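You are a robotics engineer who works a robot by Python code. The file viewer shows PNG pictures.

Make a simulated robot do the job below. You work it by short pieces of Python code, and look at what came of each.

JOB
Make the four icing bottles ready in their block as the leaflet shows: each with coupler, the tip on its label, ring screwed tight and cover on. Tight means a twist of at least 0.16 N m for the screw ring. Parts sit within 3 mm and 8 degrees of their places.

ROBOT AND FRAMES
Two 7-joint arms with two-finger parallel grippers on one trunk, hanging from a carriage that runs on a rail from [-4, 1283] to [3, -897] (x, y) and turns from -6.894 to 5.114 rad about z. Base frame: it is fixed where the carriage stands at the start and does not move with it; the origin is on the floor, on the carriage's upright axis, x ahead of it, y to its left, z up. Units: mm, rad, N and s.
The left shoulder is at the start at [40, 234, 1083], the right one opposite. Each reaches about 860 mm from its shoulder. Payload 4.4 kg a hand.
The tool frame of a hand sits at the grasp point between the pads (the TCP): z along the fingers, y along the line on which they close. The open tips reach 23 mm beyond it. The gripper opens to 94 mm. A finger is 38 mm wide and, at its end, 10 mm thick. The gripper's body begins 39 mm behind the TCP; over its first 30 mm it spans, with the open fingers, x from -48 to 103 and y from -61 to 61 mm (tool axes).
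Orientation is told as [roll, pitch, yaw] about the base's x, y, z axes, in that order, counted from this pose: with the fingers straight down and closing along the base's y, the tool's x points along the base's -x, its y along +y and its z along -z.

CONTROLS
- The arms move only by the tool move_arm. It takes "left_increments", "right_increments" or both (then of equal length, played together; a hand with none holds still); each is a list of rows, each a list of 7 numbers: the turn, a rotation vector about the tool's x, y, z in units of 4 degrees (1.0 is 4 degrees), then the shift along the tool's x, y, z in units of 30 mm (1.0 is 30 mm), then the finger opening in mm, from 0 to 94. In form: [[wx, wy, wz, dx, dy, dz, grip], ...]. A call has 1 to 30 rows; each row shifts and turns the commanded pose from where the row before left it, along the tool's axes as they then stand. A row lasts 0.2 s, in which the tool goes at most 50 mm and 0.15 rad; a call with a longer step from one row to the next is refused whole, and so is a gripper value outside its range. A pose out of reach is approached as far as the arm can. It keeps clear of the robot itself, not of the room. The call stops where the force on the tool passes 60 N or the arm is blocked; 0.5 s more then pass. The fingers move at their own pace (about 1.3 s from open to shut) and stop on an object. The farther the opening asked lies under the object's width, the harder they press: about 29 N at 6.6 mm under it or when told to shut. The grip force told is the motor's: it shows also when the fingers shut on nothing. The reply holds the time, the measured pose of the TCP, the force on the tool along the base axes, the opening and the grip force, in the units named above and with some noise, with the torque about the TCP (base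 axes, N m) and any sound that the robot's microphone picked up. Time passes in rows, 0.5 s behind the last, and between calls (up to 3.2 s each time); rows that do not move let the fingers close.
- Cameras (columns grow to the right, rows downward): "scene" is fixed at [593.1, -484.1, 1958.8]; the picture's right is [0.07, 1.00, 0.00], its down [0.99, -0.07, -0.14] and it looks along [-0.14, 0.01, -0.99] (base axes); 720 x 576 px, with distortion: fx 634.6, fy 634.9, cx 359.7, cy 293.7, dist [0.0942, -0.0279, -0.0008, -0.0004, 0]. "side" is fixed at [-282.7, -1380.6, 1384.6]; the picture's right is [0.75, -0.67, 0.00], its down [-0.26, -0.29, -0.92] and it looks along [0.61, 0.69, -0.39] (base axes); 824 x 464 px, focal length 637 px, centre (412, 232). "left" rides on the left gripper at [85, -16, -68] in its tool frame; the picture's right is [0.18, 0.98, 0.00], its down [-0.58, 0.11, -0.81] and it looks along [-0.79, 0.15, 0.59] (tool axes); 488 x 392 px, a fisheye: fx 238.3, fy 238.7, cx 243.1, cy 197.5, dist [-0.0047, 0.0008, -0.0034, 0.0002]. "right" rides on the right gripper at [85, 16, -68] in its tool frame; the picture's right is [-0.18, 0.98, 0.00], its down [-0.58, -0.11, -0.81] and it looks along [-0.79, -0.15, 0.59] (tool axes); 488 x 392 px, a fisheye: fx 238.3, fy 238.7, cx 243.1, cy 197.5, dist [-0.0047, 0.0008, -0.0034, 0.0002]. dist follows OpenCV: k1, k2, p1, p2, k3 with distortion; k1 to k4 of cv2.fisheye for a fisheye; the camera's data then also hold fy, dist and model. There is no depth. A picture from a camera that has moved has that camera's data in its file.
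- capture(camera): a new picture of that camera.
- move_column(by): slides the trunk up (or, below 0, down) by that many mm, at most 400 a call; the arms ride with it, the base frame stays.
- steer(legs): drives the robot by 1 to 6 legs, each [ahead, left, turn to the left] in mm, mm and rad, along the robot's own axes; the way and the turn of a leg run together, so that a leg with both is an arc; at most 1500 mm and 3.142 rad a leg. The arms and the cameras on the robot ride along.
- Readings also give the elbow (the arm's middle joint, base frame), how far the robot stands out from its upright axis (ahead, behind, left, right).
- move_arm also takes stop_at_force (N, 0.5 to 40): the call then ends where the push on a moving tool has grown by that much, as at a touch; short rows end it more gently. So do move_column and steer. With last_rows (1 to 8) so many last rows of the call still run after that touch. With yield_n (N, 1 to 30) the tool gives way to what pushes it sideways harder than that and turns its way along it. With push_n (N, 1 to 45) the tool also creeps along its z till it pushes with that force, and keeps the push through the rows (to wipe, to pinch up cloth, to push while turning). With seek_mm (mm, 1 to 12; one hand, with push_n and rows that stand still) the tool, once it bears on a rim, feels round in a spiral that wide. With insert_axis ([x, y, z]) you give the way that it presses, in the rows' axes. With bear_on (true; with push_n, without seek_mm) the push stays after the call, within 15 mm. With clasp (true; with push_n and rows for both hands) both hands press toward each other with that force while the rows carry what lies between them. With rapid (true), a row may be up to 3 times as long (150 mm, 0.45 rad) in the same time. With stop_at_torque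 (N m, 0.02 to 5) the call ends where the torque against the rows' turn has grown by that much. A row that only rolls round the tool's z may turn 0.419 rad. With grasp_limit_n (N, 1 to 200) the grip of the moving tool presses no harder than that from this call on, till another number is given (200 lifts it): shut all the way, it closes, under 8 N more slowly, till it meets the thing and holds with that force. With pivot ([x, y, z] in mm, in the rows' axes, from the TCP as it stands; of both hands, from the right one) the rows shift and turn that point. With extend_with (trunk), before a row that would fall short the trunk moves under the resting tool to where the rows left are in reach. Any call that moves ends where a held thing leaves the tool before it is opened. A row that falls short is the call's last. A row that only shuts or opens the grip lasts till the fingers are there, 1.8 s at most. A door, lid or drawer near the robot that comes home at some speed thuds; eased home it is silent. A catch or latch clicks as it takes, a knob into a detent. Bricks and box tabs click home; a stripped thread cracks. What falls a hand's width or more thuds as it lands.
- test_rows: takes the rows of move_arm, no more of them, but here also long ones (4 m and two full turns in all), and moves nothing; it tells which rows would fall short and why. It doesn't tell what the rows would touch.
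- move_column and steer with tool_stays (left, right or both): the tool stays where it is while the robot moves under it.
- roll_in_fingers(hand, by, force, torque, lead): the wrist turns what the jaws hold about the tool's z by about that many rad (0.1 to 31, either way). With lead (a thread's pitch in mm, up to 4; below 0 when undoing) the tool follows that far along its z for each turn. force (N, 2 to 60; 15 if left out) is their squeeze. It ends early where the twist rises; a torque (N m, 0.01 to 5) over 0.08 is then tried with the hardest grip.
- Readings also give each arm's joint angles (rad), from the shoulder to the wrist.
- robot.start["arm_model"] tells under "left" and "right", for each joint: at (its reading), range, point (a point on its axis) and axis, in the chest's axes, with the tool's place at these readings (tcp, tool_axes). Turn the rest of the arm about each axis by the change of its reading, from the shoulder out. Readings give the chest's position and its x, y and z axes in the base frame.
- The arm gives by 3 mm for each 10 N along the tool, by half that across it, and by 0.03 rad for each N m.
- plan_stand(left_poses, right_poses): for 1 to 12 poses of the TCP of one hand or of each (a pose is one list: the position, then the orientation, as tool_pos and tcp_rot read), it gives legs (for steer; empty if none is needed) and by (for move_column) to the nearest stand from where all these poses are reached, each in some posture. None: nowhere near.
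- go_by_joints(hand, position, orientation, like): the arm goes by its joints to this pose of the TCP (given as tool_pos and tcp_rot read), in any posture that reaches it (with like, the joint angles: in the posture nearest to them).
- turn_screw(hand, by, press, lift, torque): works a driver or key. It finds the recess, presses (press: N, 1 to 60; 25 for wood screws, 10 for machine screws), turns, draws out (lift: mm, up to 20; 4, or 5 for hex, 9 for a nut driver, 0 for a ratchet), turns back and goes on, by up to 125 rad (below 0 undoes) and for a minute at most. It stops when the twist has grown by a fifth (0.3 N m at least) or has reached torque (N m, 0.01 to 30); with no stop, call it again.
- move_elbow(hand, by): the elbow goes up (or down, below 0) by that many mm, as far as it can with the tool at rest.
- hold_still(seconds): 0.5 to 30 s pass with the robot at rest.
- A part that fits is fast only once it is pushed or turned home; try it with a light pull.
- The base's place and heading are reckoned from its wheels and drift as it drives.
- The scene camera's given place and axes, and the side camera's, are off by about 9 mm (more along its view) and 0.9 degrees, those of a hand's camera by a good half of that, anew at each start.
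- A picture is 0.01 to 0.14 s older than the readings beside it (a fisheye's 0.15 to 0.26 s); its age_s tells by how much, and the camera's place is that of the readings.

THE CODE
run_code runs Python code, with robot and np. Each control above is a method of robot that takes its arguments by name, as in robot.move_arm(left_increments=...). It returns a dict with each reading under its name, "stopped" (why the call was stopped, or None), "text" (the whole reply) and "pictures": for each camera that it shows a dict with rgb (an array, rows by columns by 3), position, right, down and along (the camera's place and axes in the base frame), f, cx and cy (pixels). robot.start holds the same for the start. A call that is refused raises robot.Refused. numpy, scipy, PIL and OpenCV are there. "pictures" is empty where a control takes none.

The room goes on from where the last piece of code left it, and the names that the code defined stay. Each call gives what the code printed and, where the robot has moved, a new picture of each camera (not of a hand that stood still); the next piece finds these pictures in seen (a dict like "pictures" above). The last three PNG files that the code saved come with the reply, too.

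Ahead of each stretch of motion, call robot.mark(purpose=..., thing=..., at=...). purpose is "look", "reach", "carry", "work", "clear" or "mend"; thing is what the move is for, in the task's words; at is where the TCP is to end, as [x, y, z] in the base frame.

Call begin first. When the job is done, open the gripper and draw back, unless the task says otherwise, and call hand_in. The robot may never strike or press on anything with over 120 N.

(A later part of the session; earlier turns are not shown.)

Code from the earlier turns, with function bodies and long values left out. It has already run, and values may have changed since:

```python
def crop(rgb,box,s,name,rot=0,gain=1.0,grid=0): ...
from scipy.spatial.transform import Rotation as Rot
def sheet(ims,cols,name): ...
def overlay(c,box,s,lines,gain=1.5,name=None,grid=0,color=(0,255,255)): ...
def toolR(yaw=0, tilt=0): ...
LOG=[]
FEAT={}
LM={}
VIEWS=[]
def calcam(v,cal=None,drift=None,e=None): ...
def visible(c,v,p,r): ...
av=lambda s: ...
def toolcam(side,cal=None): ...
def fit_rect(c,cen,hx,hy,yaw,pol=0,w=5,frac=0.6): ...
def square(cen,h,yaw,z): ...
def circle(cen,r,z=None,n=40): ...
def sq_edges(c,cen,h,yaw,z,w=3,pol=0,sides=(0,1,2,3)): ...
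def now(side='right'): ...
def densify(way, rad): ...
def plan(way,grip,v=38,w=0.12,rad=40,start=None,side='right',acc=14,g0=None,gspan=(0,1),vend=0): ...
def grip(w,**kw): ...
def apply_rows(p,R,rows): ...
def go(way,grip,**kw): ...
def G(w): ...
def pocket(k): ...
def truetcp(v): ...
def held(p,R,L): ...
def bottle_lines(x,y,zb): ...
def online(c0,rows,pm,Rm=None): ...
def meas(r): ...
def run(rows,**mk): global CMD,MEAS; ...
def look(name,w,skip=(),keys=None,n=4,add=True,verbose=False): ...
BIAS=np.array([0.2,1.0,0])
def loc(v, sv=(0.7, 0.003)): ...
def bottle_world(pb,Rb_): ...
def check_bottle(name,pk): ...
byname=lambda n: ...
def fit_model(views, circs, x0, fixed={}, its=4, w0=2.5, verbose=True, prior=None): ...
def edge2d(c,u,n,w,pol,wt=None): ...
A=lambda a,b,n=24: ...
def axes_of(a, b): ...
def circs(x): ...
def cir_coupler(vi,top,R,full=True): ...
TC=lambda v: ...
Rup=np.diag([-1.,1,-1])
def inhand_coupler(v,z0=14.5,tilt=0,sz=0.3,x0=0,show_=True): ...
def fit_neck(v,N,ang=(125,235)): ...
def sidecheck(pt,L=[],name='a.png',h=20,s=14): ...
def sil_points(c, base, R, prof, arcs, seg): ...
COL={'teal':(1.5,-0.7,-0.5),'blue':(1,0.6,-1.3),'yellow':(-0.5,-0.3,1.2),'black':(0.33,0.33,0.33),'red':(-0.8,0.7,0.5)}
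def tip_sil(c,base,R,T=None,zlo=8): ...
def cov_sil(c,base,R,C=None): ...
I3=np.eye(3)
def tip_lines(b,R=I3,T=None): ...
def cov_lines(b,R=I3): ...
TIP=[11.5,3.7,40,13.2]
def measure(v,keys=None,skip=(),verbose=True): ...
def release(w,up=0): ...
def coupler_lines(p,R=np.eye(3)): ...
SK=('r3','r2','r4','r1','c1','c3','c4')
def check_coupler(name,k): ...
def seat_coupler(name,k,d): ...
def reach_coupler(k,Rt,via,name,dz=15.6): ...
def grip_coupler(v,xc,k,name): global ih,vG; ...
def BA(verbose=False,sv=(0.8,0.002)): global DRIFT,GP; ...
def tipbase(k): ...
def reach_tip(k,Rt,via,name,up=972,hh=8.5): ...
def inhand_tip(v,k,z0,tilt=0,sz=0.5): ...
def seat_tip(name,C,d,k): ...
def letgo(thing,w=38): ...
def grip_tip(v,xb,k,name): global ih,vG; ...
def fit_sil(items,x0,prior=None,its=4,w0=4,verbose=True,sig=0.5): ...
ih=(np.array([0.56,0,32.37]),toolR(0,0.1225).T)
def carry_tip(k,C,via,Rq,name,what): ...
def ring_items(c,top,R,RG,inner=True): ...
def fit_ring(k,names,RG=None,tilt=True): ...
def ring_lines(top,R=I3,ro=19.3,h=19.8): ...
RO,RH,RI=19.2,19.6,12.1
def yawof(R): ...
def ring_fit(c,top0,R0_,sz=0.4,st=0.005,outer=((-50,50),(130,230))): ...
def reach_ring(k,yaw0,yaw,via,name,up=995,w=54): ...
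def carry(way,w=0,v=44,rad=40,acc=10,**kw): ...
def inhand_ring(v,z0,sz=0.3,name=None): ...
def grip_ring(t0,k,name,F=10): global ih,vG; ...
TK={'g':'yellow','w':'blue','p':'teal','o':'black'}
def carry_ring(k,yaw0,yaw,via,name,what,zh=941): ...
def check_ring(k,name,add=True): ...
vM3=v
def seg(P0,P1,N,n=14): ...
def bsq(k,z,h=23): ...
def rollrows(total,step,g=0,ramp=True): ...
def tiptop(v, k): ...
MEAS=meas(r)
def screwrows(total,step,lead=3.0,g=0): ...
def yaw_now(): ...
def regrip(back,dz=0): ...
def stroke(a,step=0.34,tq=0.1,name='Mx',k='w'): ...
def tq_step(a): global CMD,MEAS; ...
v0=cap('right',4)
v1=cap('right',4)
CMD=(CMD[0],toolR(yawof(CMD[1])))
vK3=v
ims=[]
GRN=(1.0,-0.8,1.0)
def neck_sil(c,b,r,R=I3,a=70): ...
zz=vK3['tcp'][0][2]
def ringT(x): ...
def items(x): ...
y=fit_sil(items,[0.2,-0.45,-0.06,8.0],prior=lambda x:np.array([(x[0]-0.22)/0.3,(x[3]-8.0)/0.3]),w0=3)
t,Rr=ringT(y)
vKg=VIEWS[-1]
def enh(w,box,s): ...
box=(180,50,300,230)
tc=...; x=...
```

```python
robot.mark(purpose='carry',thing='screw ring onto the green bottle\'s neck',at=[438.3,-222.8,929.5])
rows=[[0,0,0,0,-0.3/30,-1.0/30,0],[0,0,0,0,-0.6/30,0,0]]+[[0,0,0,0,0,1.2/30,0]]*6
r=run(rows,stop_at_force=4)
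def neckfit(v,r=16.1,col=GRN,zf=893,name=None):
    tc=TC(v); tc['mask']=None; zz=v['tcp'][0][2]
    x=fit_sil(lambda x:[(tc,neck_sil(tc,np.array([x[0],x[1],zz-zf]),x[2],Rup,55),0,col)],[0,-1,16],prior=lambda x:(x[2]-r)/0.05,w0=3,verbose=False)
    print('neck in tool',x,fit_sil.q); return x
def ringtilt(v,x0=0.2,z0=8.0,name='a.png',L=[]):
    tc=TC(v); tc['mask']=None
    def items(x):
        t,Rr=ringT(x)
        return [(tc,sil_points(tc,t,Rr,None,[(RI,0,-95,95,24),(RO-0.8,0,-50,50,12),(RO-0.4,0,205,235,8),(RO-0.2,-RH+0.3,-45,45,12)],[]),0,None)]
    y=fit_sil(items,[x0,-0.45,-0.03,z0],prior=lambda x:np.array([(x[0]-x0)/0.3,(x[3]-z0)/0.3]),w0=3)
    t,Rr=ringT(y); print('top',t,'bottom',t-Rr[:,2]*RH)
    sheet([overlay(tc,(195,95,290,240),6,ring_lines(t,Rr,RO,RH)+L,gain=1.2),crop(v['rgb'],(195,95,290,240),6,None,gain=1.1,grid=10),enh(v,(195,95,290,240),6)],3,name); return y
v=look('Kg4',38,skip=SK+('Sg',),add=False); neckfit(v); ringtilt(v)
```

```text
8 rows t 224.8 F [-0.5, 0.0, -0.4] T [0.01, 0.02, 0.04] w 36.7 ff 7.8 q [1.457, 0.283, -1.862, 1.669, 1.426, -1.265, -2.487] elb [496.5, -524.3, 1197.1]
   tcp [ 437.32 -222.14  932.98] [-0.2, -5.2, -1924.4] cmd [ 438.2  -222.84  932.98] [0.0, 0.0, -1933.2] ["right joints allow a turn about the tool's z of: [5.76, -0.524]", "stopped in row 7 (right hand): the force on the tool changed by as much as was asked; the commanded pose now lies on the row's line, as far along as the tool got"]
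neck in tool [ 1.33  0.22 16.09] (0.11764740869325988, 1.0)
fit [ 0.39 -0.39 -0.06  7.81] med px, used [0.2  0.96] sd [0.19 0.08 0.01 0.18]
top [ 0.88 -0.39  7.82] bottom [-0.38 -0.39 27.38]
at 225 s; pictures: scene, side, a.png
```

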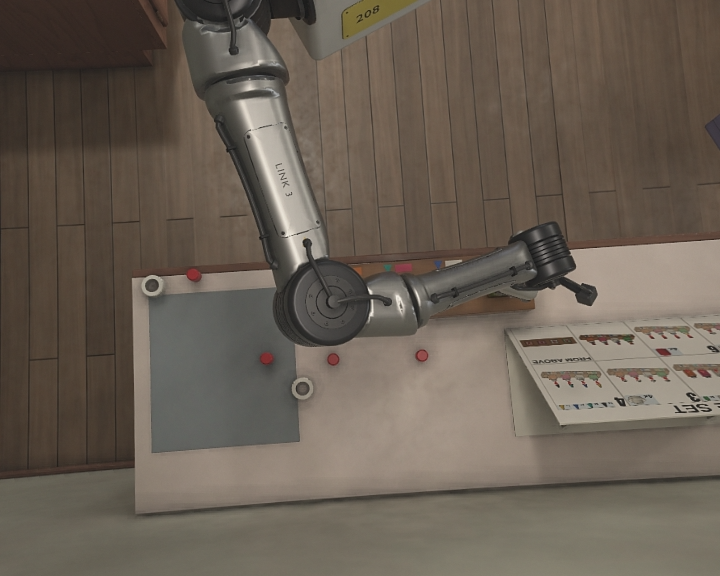

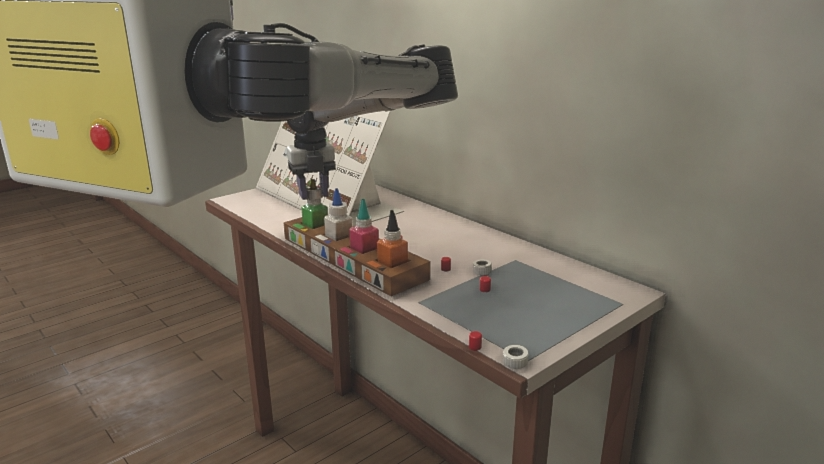

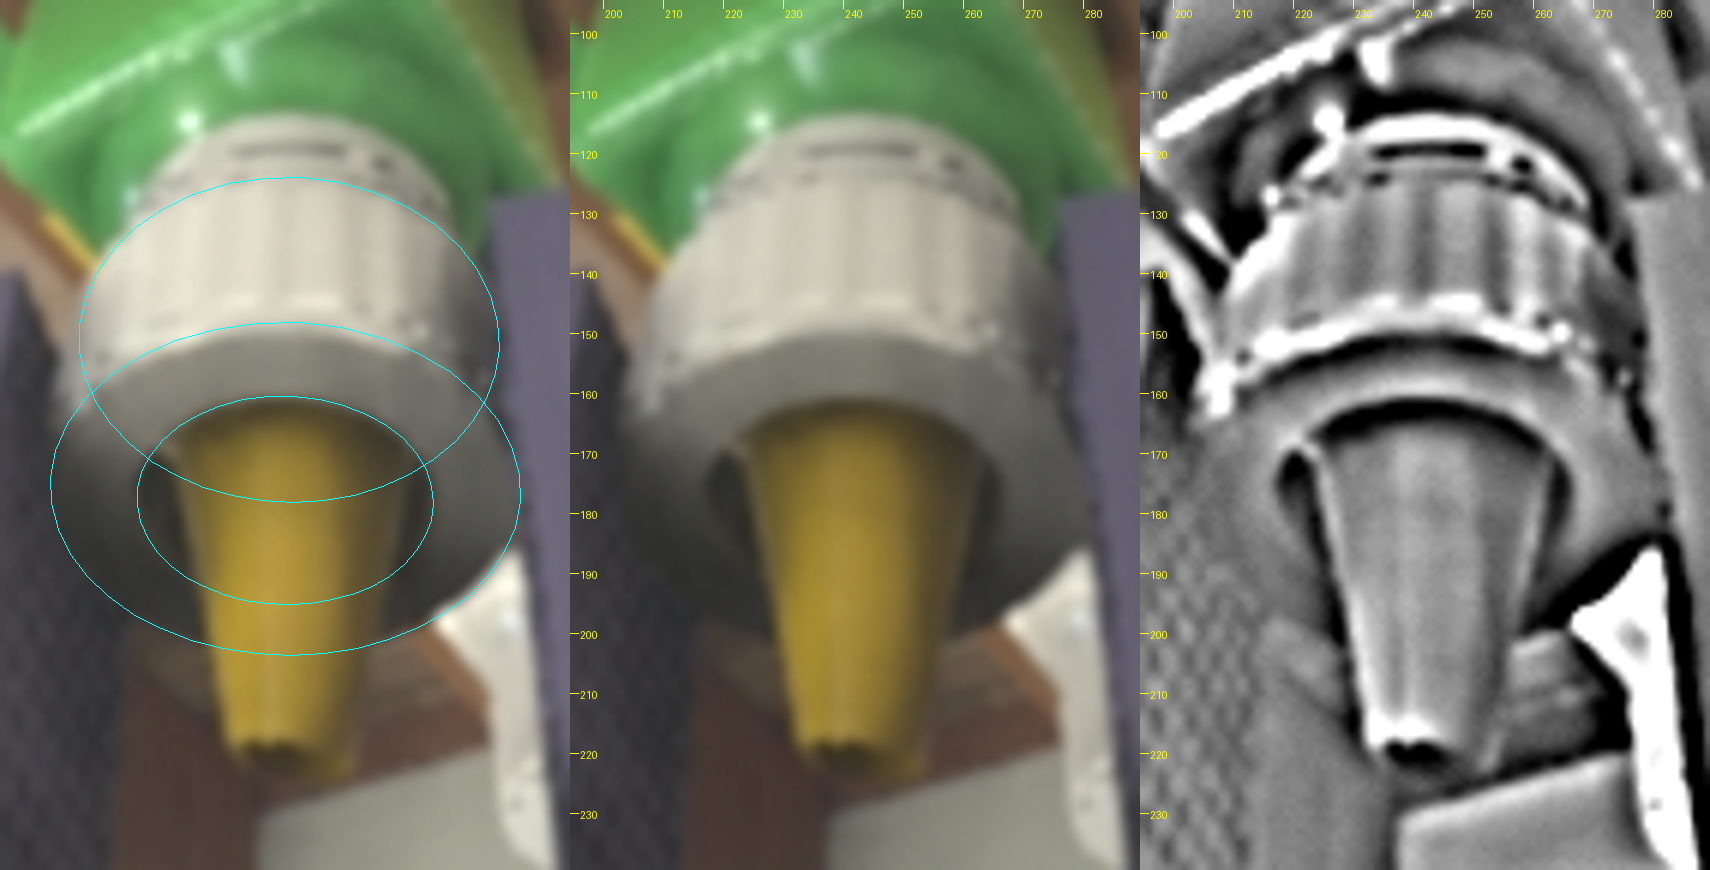

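```python
print(BIAS)
for r_ in LOG[-29:]:
    p,R=meas(r_); print(r_['clock'],p,round(yawof(R),2),r_['right_force'],r_['right_torque'],r_['right_grip_width'])
print(LOG[-28]['text'][-600:])
```

```text
[0.2 1.  0. ]
162.5 [ 439.97 -265.79  936.13] -1.93 [0.1, -0.1, 0.1] [0.03, -0.01, 0.01] 37.8
164.1 [ 438.77 -267.19  930.93] -1.93 [-1.1, 0.0, 0.7] [-0.01, -0.02, 0.01] 37.7
166.7 [ 438.77 -266.39  930.63] -3.13 [-0.3, 1.3, 2.4] [0.08, 0.02, 0.06] 37.7
169.4 [ 439.02 -267.64  929.58] -1.54 [-0.3, -0.3, 2.5] [0.0, -0.02, 0.03] 37.7
170.2 [ 438.72 -267.34  928.38] -1.54 [0.3, -0.4, 0.8] [0.02, 0.02, -0.01] 46.5
172.0 [ 438.62 -266.44  928.73] -1.54 [-0.4, 0.1, 0.7] [0.02, -0.04, -0.02] 46.5
175.4 [ 438.42 -267.09  929.73] -1.88 [0.8, 0.6, 0.1] [-0.02, -0.02, 0.0] 46.5
176.6 [ 438.17 -267.14  928.98] -1.88 [0.7, -0.3, 0.2] [0.01, 0.02, -0.01] 38.5
180.6 [ 438.97 -267.29  928.13] -1.49 [-0.4, -0.9, 2.8] [0.04, 0.07, 0.05] 38.5
186.1 [ 438.77 -267.39  928.38] -1.83 [0.2, -0.2, -0.1] [0.0, 0.04, -0.04] 38.4
190.1 [ 438.92 -266.69  925.88] -1.49 [-1.2, 0.0, 2.7] [0.01, 0.07, 0.02] 38.4
195.5 [ 438.67 -267.24  926.78] -1.83 [0.6, 0.6, 0.2] [0.0, -0.01, -0.01] 38.5
199.3 [ 438.97 -266.44  926.03] -0.38 [0.0, 0.2, 0.2] [-0.03, 0.05, -0.07] 38.5
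200.1 [ 439.12 -266.44  925.98] -0.4 [1.3, 0.4, 0.4] [-0.06, -0.02, -0.01] 38.5
201.0 [ 439.02 -266.24  925.93] -0.43 [-0.2, 0.5, 0.0] [0.02, 0.02, 0.13] 38.5
201.9 [ 439.02 -266.29  925.93] -0.46 [0.1, -0.4, 0.2] [-0.03, -0.02, 0.14] 38.5
202.6 [ 439.02 -266.29  925.93] -0.46 [0.0, 0.4, 0.0] [-0.05, 0.02, 0.02] 38.0
203.5 [ 439.02 -266.34  925.93] -0.5 [0.3, 0.3, -0.7] [-0.01, 0.02, 0.2] 38.0
204.4 [ 439.02 -266.34  925.93] -0.54 [-1.6, -0.4, -0.3] [0.02, 0.01, 0.17] 37.9
205.4 [ 438.92 -266.49  925.93] -0.6 [0.5, 0.4, -1.3] [-0.04, -0.02, 0.18] 37.6
206.6 [ 438.92 -266.44  925.98] -0.65 [-0.2, -0.1, -1.1] [-0.01, 0.0, 0.24] 36.7
207.5 [ 438.92 -266.49  925.93] -0.69 [0.0, -0.4, 0.3] [0.02, 0.0, 0.3] 36.7
208.5 [ 438.92 -266.49  925.93] -0.7 [-0.2, -1.0, 0.2] [-0.01, 0.0, -0.01] 50.7
212.1 [ 541.97 -256.79  879.83] 3.03 [-0.8, -0.1, 0.4] [0.02, 0.0, -0.01] 54.5
214.1 [ 540.92 -255.09  879.03] 3.03 [0.8, 0.0, -0.1] [-0.01, 0.0, -0.04] 37.0
219.5 [ 438.32 -222.34  936.73] -1.93 [0.1, -0.1, 0.0] [-0.01, 0.0, -0.01] 37.1
220.9 [ 437.87 -221.99  933.28] -1.92 [-0.4, 0.5, -0.9] [0.02, 0.0, 0.01] 36.9
223.0 [ 438.07 -222.39  932.78] -1.92 [0.7, -0.9, 0.4] [0.01, -0.01, 0.01] 36.9
224.8 [ 437.32 -222.14  932.98] -1.92 [-0.5, 0.0, -0.4] [0.01, 0.02, 0.04] 36.7
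_finger_force: 8.5
right_joint angles: [1.26, 0.546, -1.644, 1.913, 1.243, -1.442, -2.508]
right_elbow: [496.3, -631.0, 1143.0]
right joints allow a turn about the tool's z of: [5.76, -0.524]
trunk travel left (down, up): [-465.0, 305.0]
robot x, y, heading: [3.9, -420.7, 0.444]
stands out: [547.0, 94.0, 559.0, 467.0]
chest position: [1.6, -422.3, 1247.7]
chest axes: [[0.9017, 0.4323, -0.0001], [-0.4323, 0.9017, 0.0], [0.0, 0.0, 1.0]]
stopped in row 5 (right hand): the force on the tool changed by as much as was asked; the commanded pose now lies on the row's line, as far along as the tool got
at 225 s; pictures: none, as the robot has not moved
```

```python
rows=[[0,0,0,0.7/30,0.3/30,-0.4/30,0],[0,0,0,0.7/30,0.1/30,0,0]]+[[0,0,0,0,0,1.2/30,0]]*6
r=run(rows,stop_at_force=5)
v=look('Kg5',38,skip=SK+('Sg',),add=False); neckfit(v); ringtilt(v)
```

```text
8 rows t 226.8 F [0.4, 1.1, -0.2] T [0.02, -0.05, 0.02] w 36.7 ff 8.7 q [1.45, 0.279, -1.862, 1.662, 1.421, -1.262, -2.489] elb [500.7, -525.4, 1197.2]
   tcp [ 438.06 -220.52  929.7 ] [0.6, -2.8, -1924.5] cmd [ 439.08 -221.67  929.69] [0.0, 0.0, -1933.2] ["right joints allow a turn about the tool's z of: [5.934, -0.524]", "stopped in row 8 (right hand): the force on the tool changed by as much as was asked; the commanded pose now lies on the row's line, as far along as the tool got"]
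neck in tool [ 0.63 -0.34 16.09] (0.13291023091190185, 1.0)
fit [ 0.21 -0.38 -0.03  7.81] med px, used [0.22 0.93] sd [0.19 0.08 0.01 0.18]
top [ 0.42 -0.38  7.81] bottom [-0.12 -0.38 27.41]
at 227 s; pictures: scene, right, side, a.png
```

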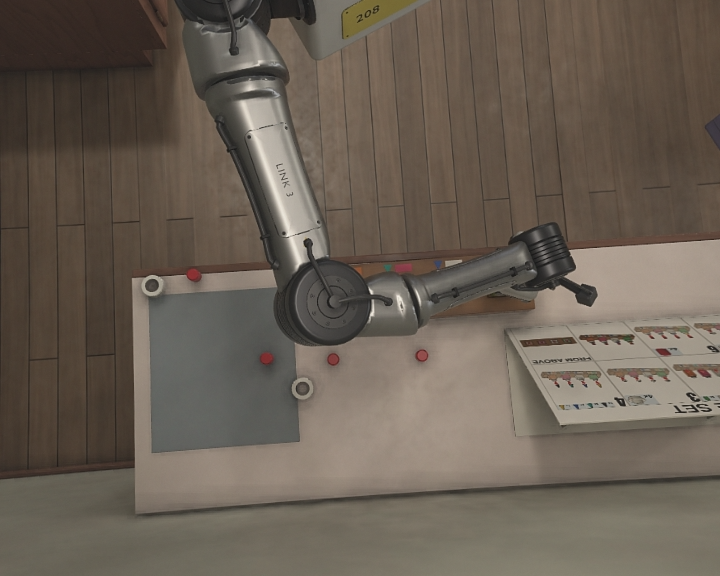

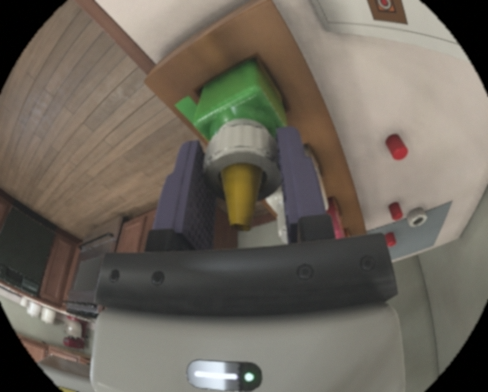

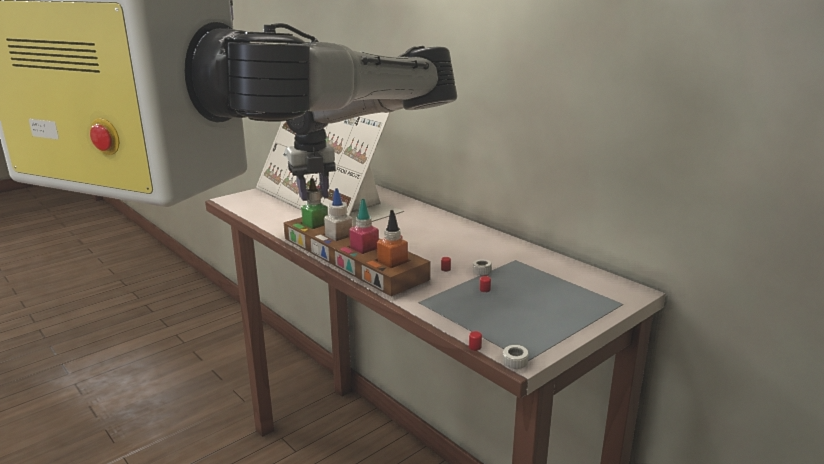

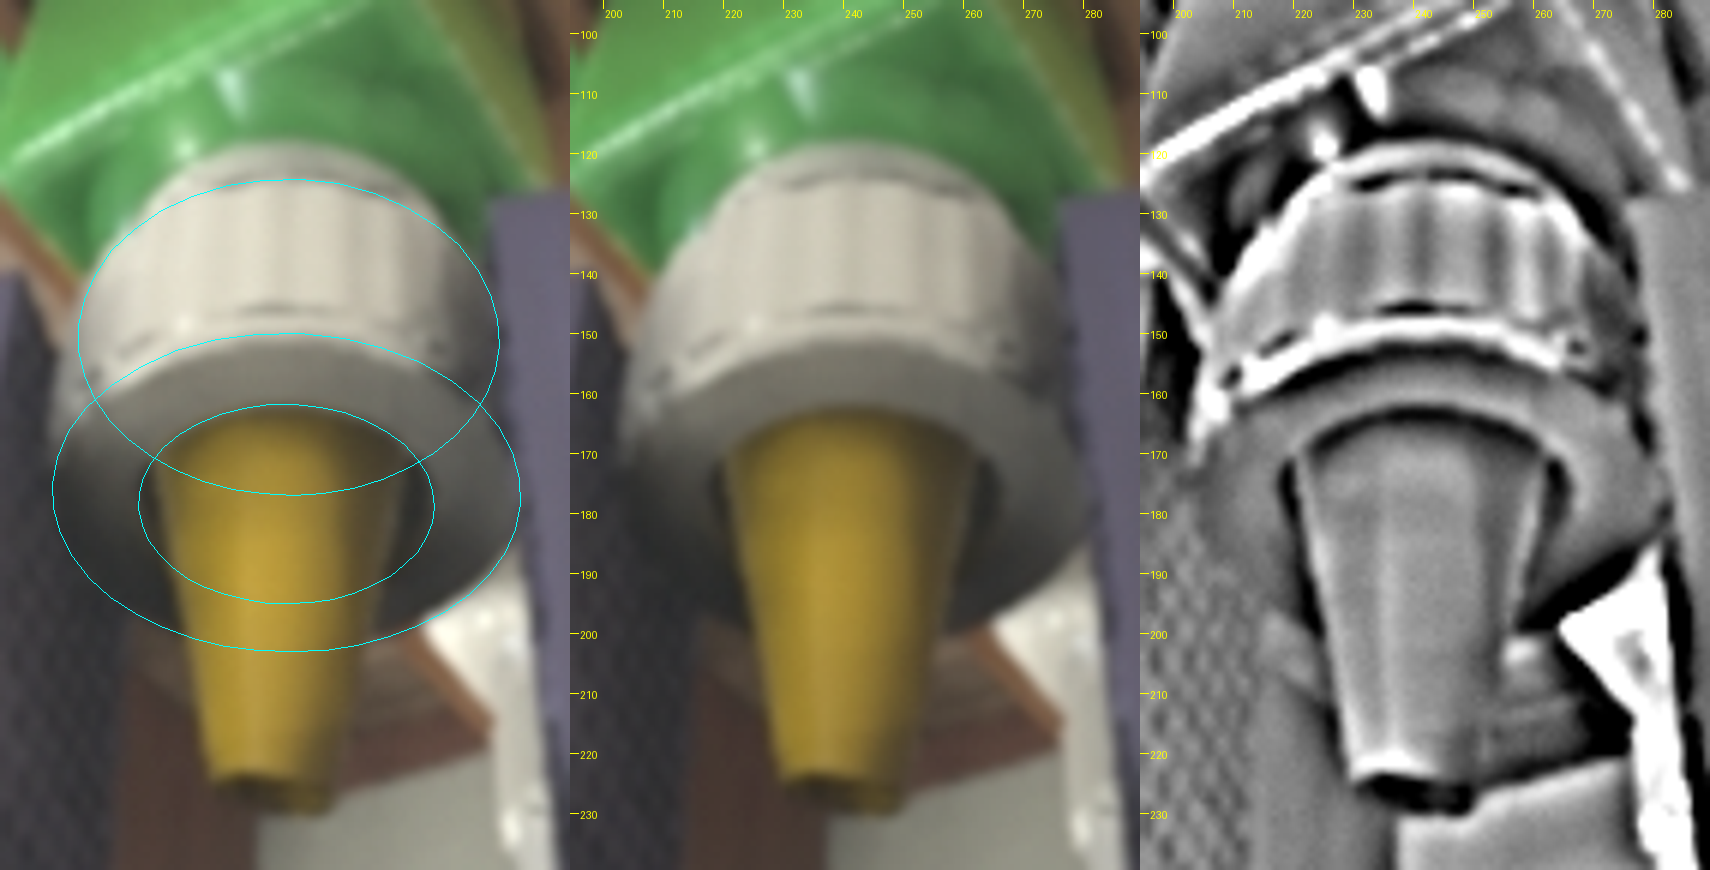

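```python
robot.mark(purpose='work',thing='screw ring on the green bottle, turn clockwise',at=[439.1,-221.5,919.5])
ih=(np.array([0.1,-0.4,7.9]),ih[1])
r=stroke(5.6,step=0.34,name='Mg1',k='g')
```

```text
18 rows t 230.8 F [0.9, 0.2, 2.6] T [0.07, 0.01, 0.03] w 36.7 ff 8.5 q [1.073, 0.297, -1.374, 1.658, 1.101, -1.648, 2.99] elb [467.0, -547.5, 1077.3]
   tcp [ 439.01 -221.61  926.84] [-0.1, -1.9, -1245.2] cmd [ 439.08 -221.67  927.02] [0.0, 0.0, -1250.0] ["right joints allow a turn about the tool's z of: [0.349, -6.109]"]
fit [ 1.66 -0.21  6.6   0.   -0.02] med px, used [0.31 0.6 ] sd [0.62 0.15 0.57 0.01 0.01]
turned 5.6 dz -2.86 ring top over tip base 10.88 [ 0.09 -0.09 18.9 ]
at 231 s; pictures: scene, right, side, a.png
```

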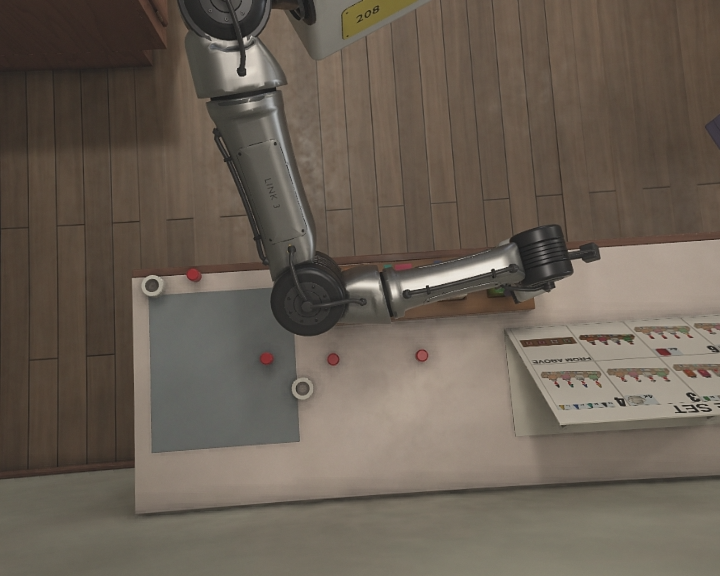

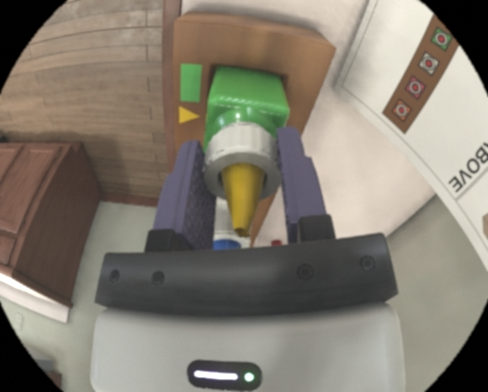

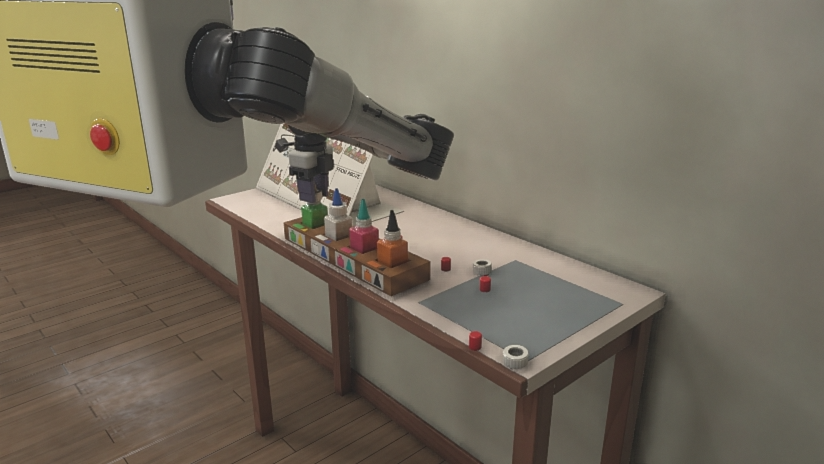

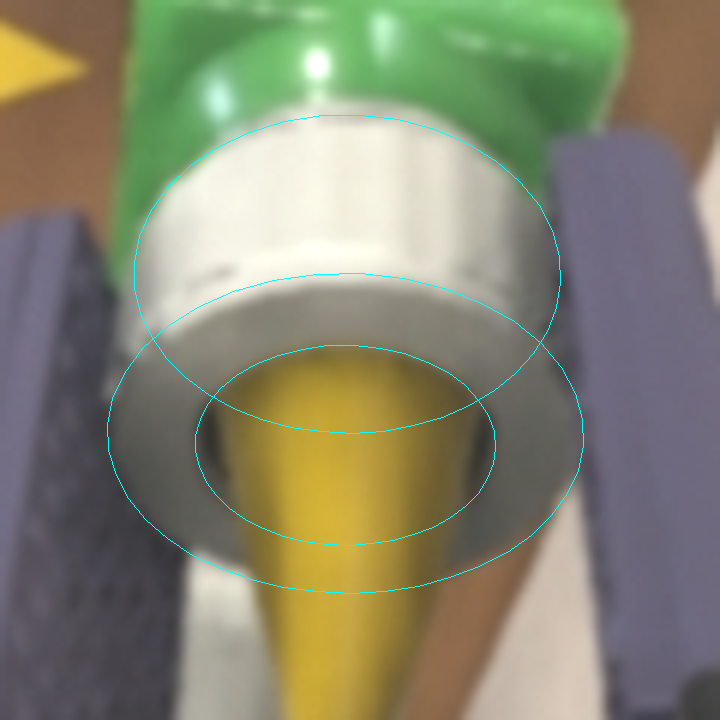

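```python
regrip(5.6,0)
r=stroke(5.55,step=0.34,name='Mg2',k='g')
```

```text
17 rows t 236.2 F [0.1, 0.3, -0.3] T [0.03, -0.02, -0.01] w 37.3 ff 8.0 q [1.447, 0.278, -1.871, 1.658, 1.414, -1.253, -2.485] elb [498.7, -523.6, 1196.8]
   tcp [ 439.26 -221.58  926.44] [3.1, 0.9, -1925.9] cmd [ 439.08 -221.67  927.02] [0.0, 0.0, -1933.2] ["right joints allow a turn about the tool's z of: [5.934, -0.524]"]
18 rows t 240.2 F [0.2, -0.8, 3.6] T [0.01, 0.09, 0.02] w 36.9 ff 8.7 q [1.07, 0.297, -1.379, 1.653, 1.098, -1.641, 2.939] elb [465.7, -546.0, 1080.2]
   tcp [ 439.74 -221.76  923.34] [-0.8, -4.8, -1198.5] cmd [ 439.08 -221.67  924.37] [0.0, 0.0, -1200.0] ["right joints allow a turn about the tool's z of: [0.349, -5.934]"]
fit [ 0.94 -0.02  5.59 -0.   -0.01] med px, used [0.25 0.54] sd [0.59 0.14 0.54 0.01 0.01]
turned 5.56 dz -3.1 ring top over tip base 7.98 [ 0.08  0.01 14.34]
at 240 s; pictures: scene, right, side, a.png
```

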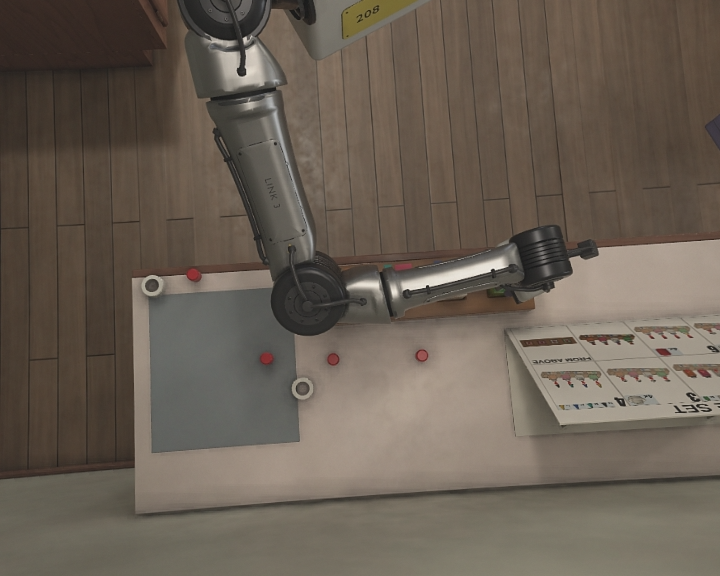

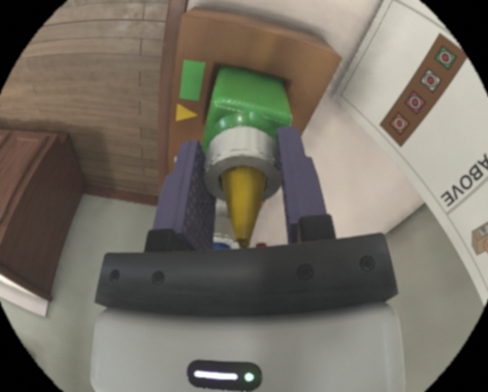

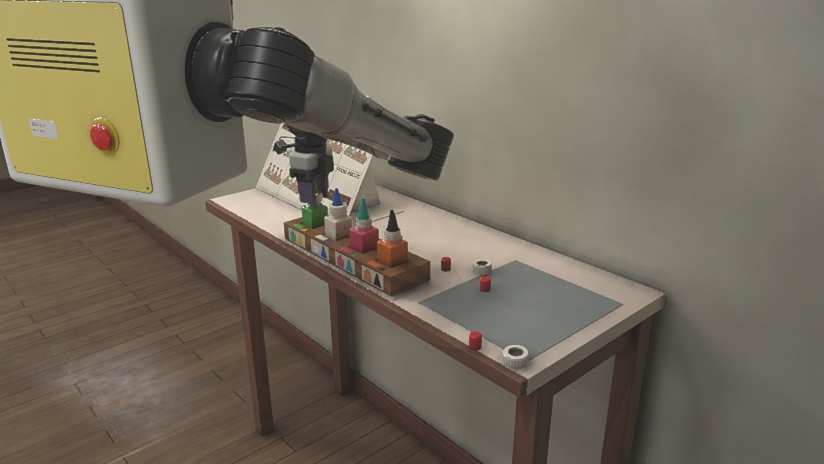

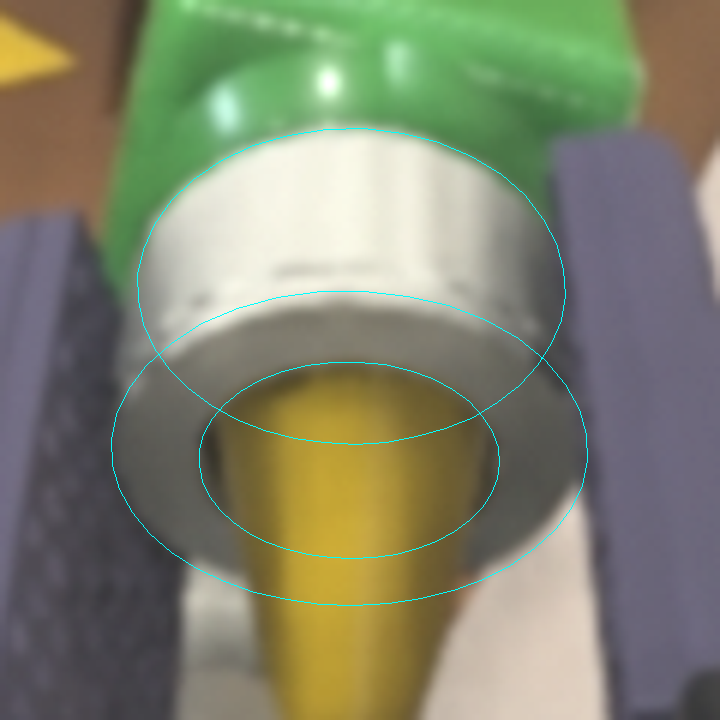

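```python
regrip(5.6,0.5)
r=stroke(5.6,step=0.34,name='Mg3',k='g'); print(r['stopped'])
```

```text
17 rows t 245.5 F [-0.2, -0.2, 0.0] T [-0.02, 0.01, -0.02] w 37.7 ff 8.0 q [1.445, 0.272, -1.88, 1.651, 1.412, -1.248, -2.538] elb [499.2, -520.9, 1193.0]
   tcp [ 439.04 -221.41  922.95] [4.3, -4.9, -1873.6] cmd [ 439.08 -221.67  924.87] [0.0, 0.0, -1883.2] ["right joints allow a turn about the tool's z of: [5.934, -0.349]"]
18 rows t 249.7 F [0.6, -1.0, 3.0] T [0.02, 0.07, 0.02] w 37.5 ff 8.9 q [1.077, 0.298, -1.398, 1.649, 1.103, -1.62, 2.941] elb [467.4, -546.8, 1080.4]
   tcp [ 439.81 -221.84  921.78] [-0.4, -1.5, -1196.4] cmd [ 439.08 -221.67  922.19] [0.0, 0.0, -1200.0] ["right joints allow a turn about the tool's z of: [0.349, -5.934]"]
fit [ 0.32 -0.33  5.81  0.   -0.02] med px, used [0.19 0.5 ] sd [0.66 0.19 0.6  0.01 0.01]
turned 5.61 dz -1.17 ring top over tip base 7.89 [ 0.1  -0.23 13.89]
None
at 250 s; pictures: scene, right, side, a.png
```

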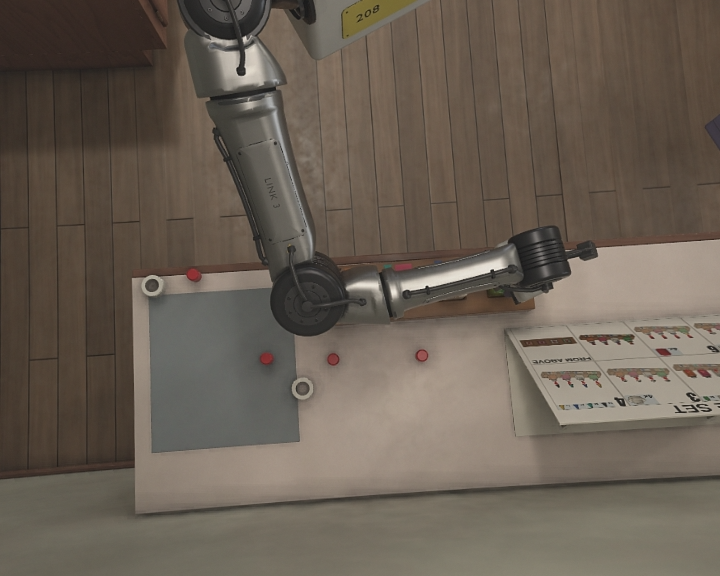

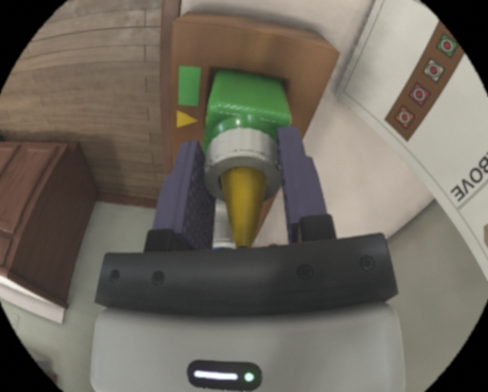

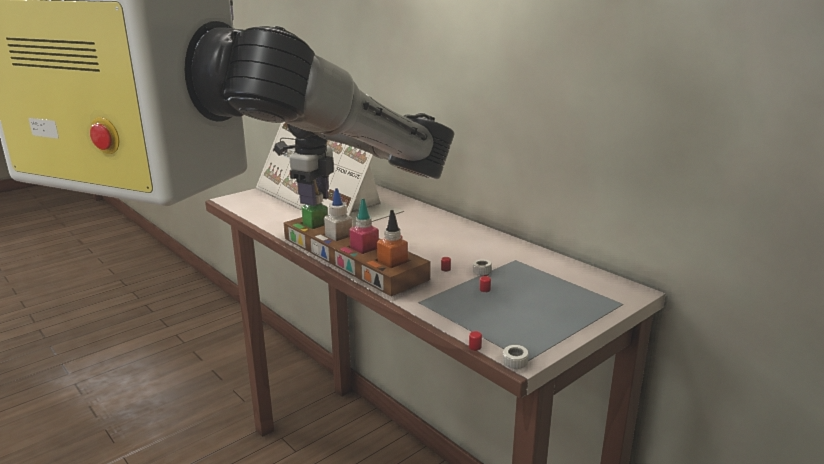

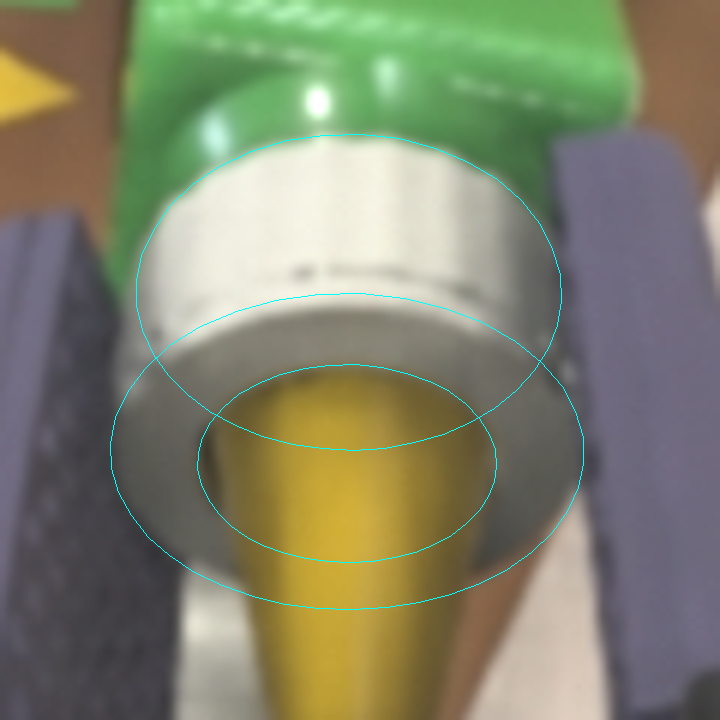

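```python
regrip(5.5,0.3)
r=stroke(4.9,step=0.24,name='Mg4',k='g'); print(r['stopped'])
```

```text
17 rows t 255.0 F [0.4, -0.2, -0.4] T [-0.02, -0.03, -0.02] w 38.2 ff 8.3 q [1.438, 0.276, -1.874, 1.653, 1.405, -1.246, -2.438] elb [497.8, -527.3, 1191.0]
   tcp [ 438.71 -221.61  920.07] [2.6, 1.1, -1970.7] cmd [ 439.08 -221.67  922.49] [0.0, 0.0, -1983.2] ["right joints allow a turn about the tool's z of: [5.934, -0.524]"]
22 rows t 257.4 F [-1.4, 1.3, 0.0] T [-0.05, 0.0, -0.09] w 38.1 ff 8.1 q [1.353, 0.297, -1.766, 1.651, 1.332, -1.332, -0.644] elb [496.6, -534.1, 1166.1]
   tcp [ 440.03 -222.17  919.26] [-4.2, -1.4, 2494.7] cmd [ 439.08 -221.67  921.63] [0.0, 0.0, 2497.5] ["right joints allow a turn about the tool's z of: [4.014, -2.269]", 'stopped in row 10 (right hand): the torque grew by the amount asked; the commanded pose is now the measured one']
fit [-1.09 -0.14  5.8  -0.01 -0.03] med px, used [0.18 0.48] sd [0.64 0.14 0.56 0.01 0.01]
turned 1.82 dz -0.82 ring top over tip base 9.16 [ 0.11 -0.6  13.88]
stopped in row 10 (right hand): the torque grew by the amount asked; the commanded pose is now the measured one
at 257 s; pictures: scene, right, side, a.png
```

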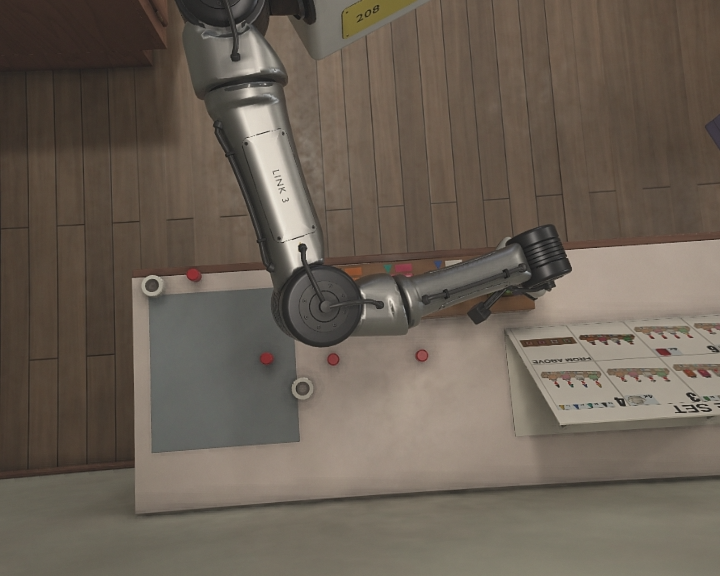

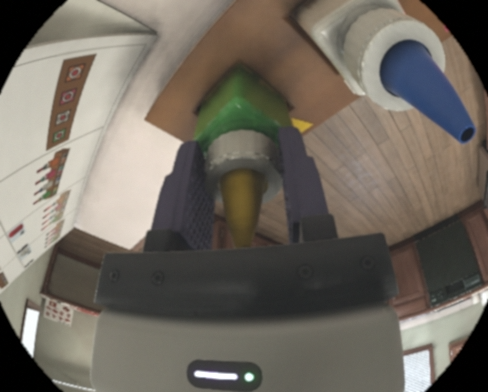

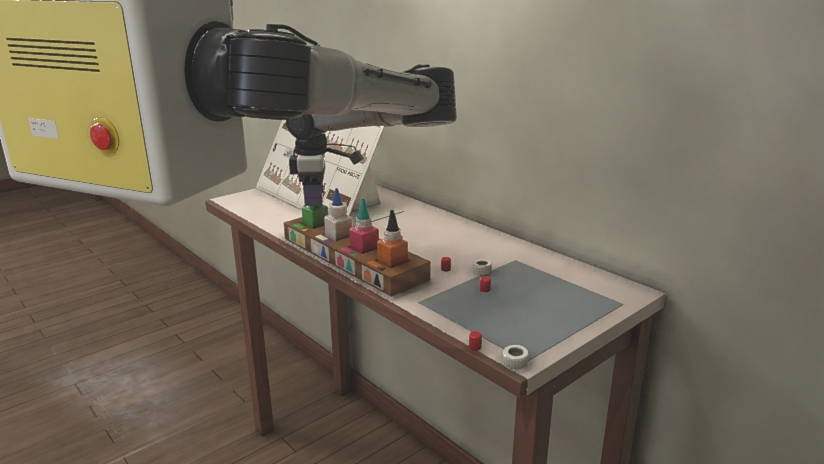

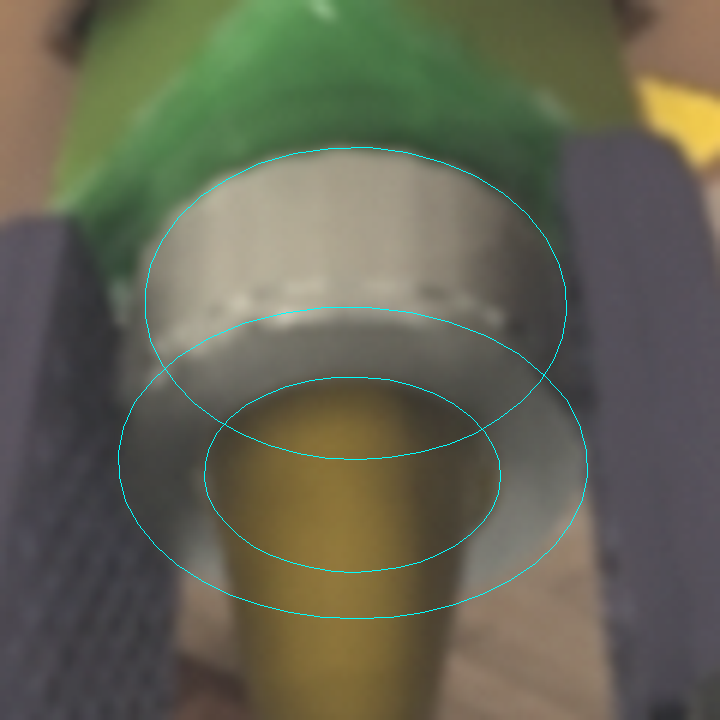

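```python
def tighten(a=0.4,F=22):
    global CMD
    CMD=(MEAS[0].copy(),toolR(yawof(MEAS[1])))
    n=int(round(a/0.07))
    r=run([G(0)]+[[0,0,float(a/n/np.radians(4)),0,0,0,0]]*n+[G(0)]*2,grasp_limit_n=F,stop_at_torque=0.35)
    Ts=[robot.capture(camera='side').get('right_torque') for i in range(4)]
    print(Ts)
    return r
r=tighten(0.45)
```

```text
9 rows t 259.3 F [-0.3, 0.9, 0.1] T [-0.01, 0.02, -0.02] w 37.9 ff 19.7 q [1.33, 0.302, -1.737, 1.649, 1.316, -1.351, -0.401] elb [492.8, -535.0, 1160.4]
   tcp [ 438.86 -221.76  919.02] [-4.9, -7.2, 2243.4] cmd [ 440.03 -222.17  919.26] [0.0, 0.0, 2243.5] ["right joints allow a turn about the tool's z of: [3.84, -2.618]", 'stopped in row 6 (right hand): the torque grew by the amount asked; the commanded pose is now the measured one']
[None, None, None, None]
at 259 s; pictures: scene, right, side
```

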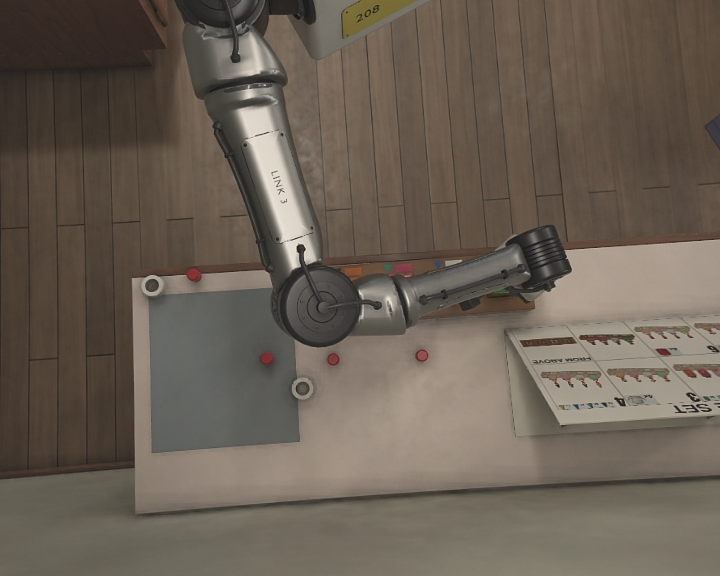

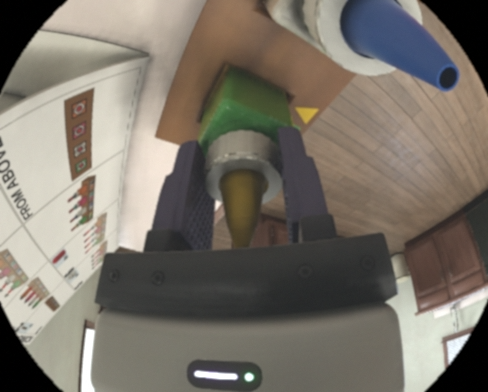

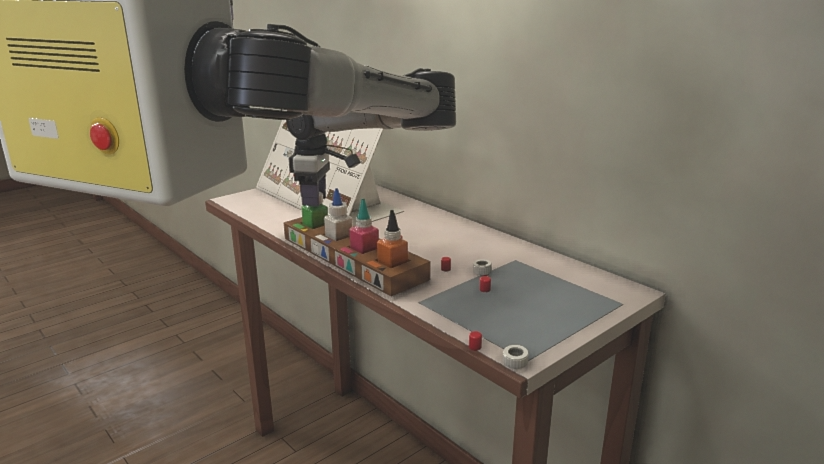

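```python
print(LOG[-1]['text'][-500:])
CMD=(CMD[0],toolR(yawof(MEAS[1])))
tq_step(0.05)
```

```text
-1.737, 1.649, 1.316, -1.351, -0.401]
right_elbow: [492.8, -535.0, 1160.4]
right joints allow a turn about the tool's z of: [3.84, -2.618]
trunk travel left (down, up): [-466.0, 304.0]
robot x, y, heading: [3.9, -420.8, 0.444]
stands out: [533.0, 94.0, 559.0, 383.0]
chest position: [2.2, -421.7, 1249.4]
chest axes: [[0.9018, 0.4322, -0.0001], [-0.4322, 0.9018, 0.0], [0.0001, 0.0, 1.0]]
stopped in row 6 (right hand): the torque grew by the amount asked; the commanded pose is now the measured one
yaw 2.211 T [-0.05, 0.01, 0.46] F [-0.3, 1.1, -0.7] ff 19.9 []
at 260 s; pictures: scene, side
```

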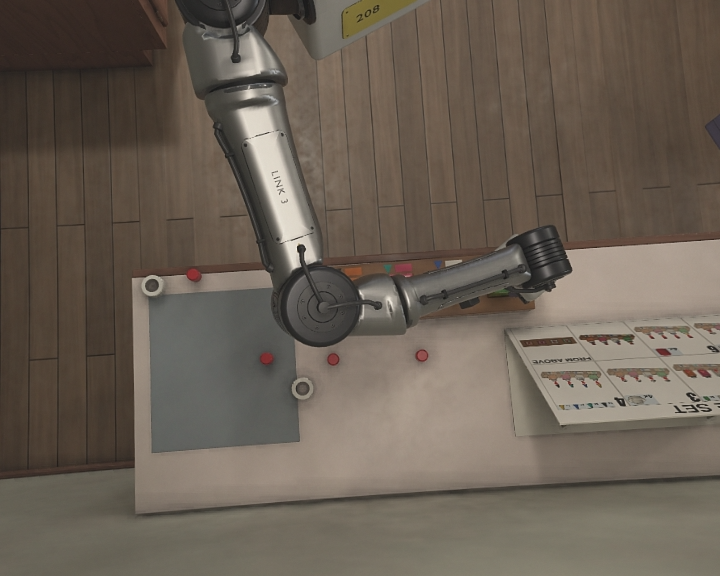

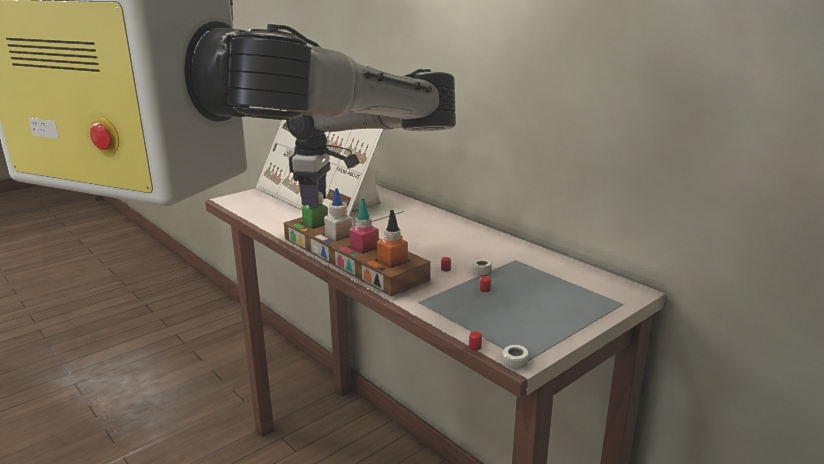

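```python
for r_ in LOG:
    if 200<r_['clock']<208.2: print(r_['clock'],r_['right_finger_force'],r_['right_grip_width'],r_['right_torque'][2])
letgo('screw ring on the green bottle',50)
FEAT.pop('Sg',None)
CMD=(CMD[0],toolR(yawof(CMD[1])))
v,xr=reach_ring('r2',yawof(CMD[1]),2.0,[(515,-325,992)],'R2',up=998)
```

```text
200.1 8.4 38.5 -0.01
201.0 8.3 38.5 0.13
201.9 8.7 38.5 0.14
202.6 19.4 38.0 0.02
203.5 19.0 38.0 0.2
204.4 18.7 37.9 0.17
205.4 17.2 37.6 0.18
206.6 22.5 36.7 0.24
207.5 22.0 36.7 0.3
1 rows t 261.0 F [0.0, 0.1, 0.4] T [-0.01, 0.0, -0.01] w 50.0 ff 0.1 q [1.328, 0.302, -1.733, 1.649, 1.314, -1.356, -0.361] elb [493.7, -536.7, 1157.6]
   tcp [ 439.72 -221.57  919.45] [-4.1, -5.6, 2201.5] cmd [ 440.03 -222.17  919.26] [0.0, 0.0, 2193.4] ["right joints allow a turn about the tool's z of: [3.84, -2.618]"]
18 rows t 264.9 F [-0.7, -0.5, 0.2] T [0.0, 0.0, -0.02] w 54.2 ff 0.0 q [1.183, 1.031, -1.791, 1.588, 1.299, -1.08, -0.897] elb [452.7, -805.0, 1159.8]
   tcp [ 605.06 -584.02  824.73] [21.1, 52.5, 2008.4] cmd [ 604.65 -584.42  826.48] [26.2, 57.3, 2000.8] ["right joints allow a turn about the tool's z of: [3.84, -2.094]"]
    matA [-2.07  0.12] 0 0.1 
    matB [0.48 0.66] 0 0.1 
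    V2 [0.07 0.29] [0.38 1.  ] 
   loc ['matA', 'matB', 'V2'] e [-0.59 -0.23 -0.3 ] [-0.9  -1.51 -2.32] tcp [ 604.77 -584.26  824.33] [  20.1    53.96 2005.99]
fit [ 603.53 -583.64  818.85   -0.     -0.  ] med px, used [0.2  0.96] sd [0.12 0.31 0.29 0.   0.  ]
ring [ 604.65 -584.6   818.9 ] seen [ 603.53 -583.64  818.85] in tool [-1.38  0.76  5.43]
at 265 s; pictures: scene, right, side, a.png
```

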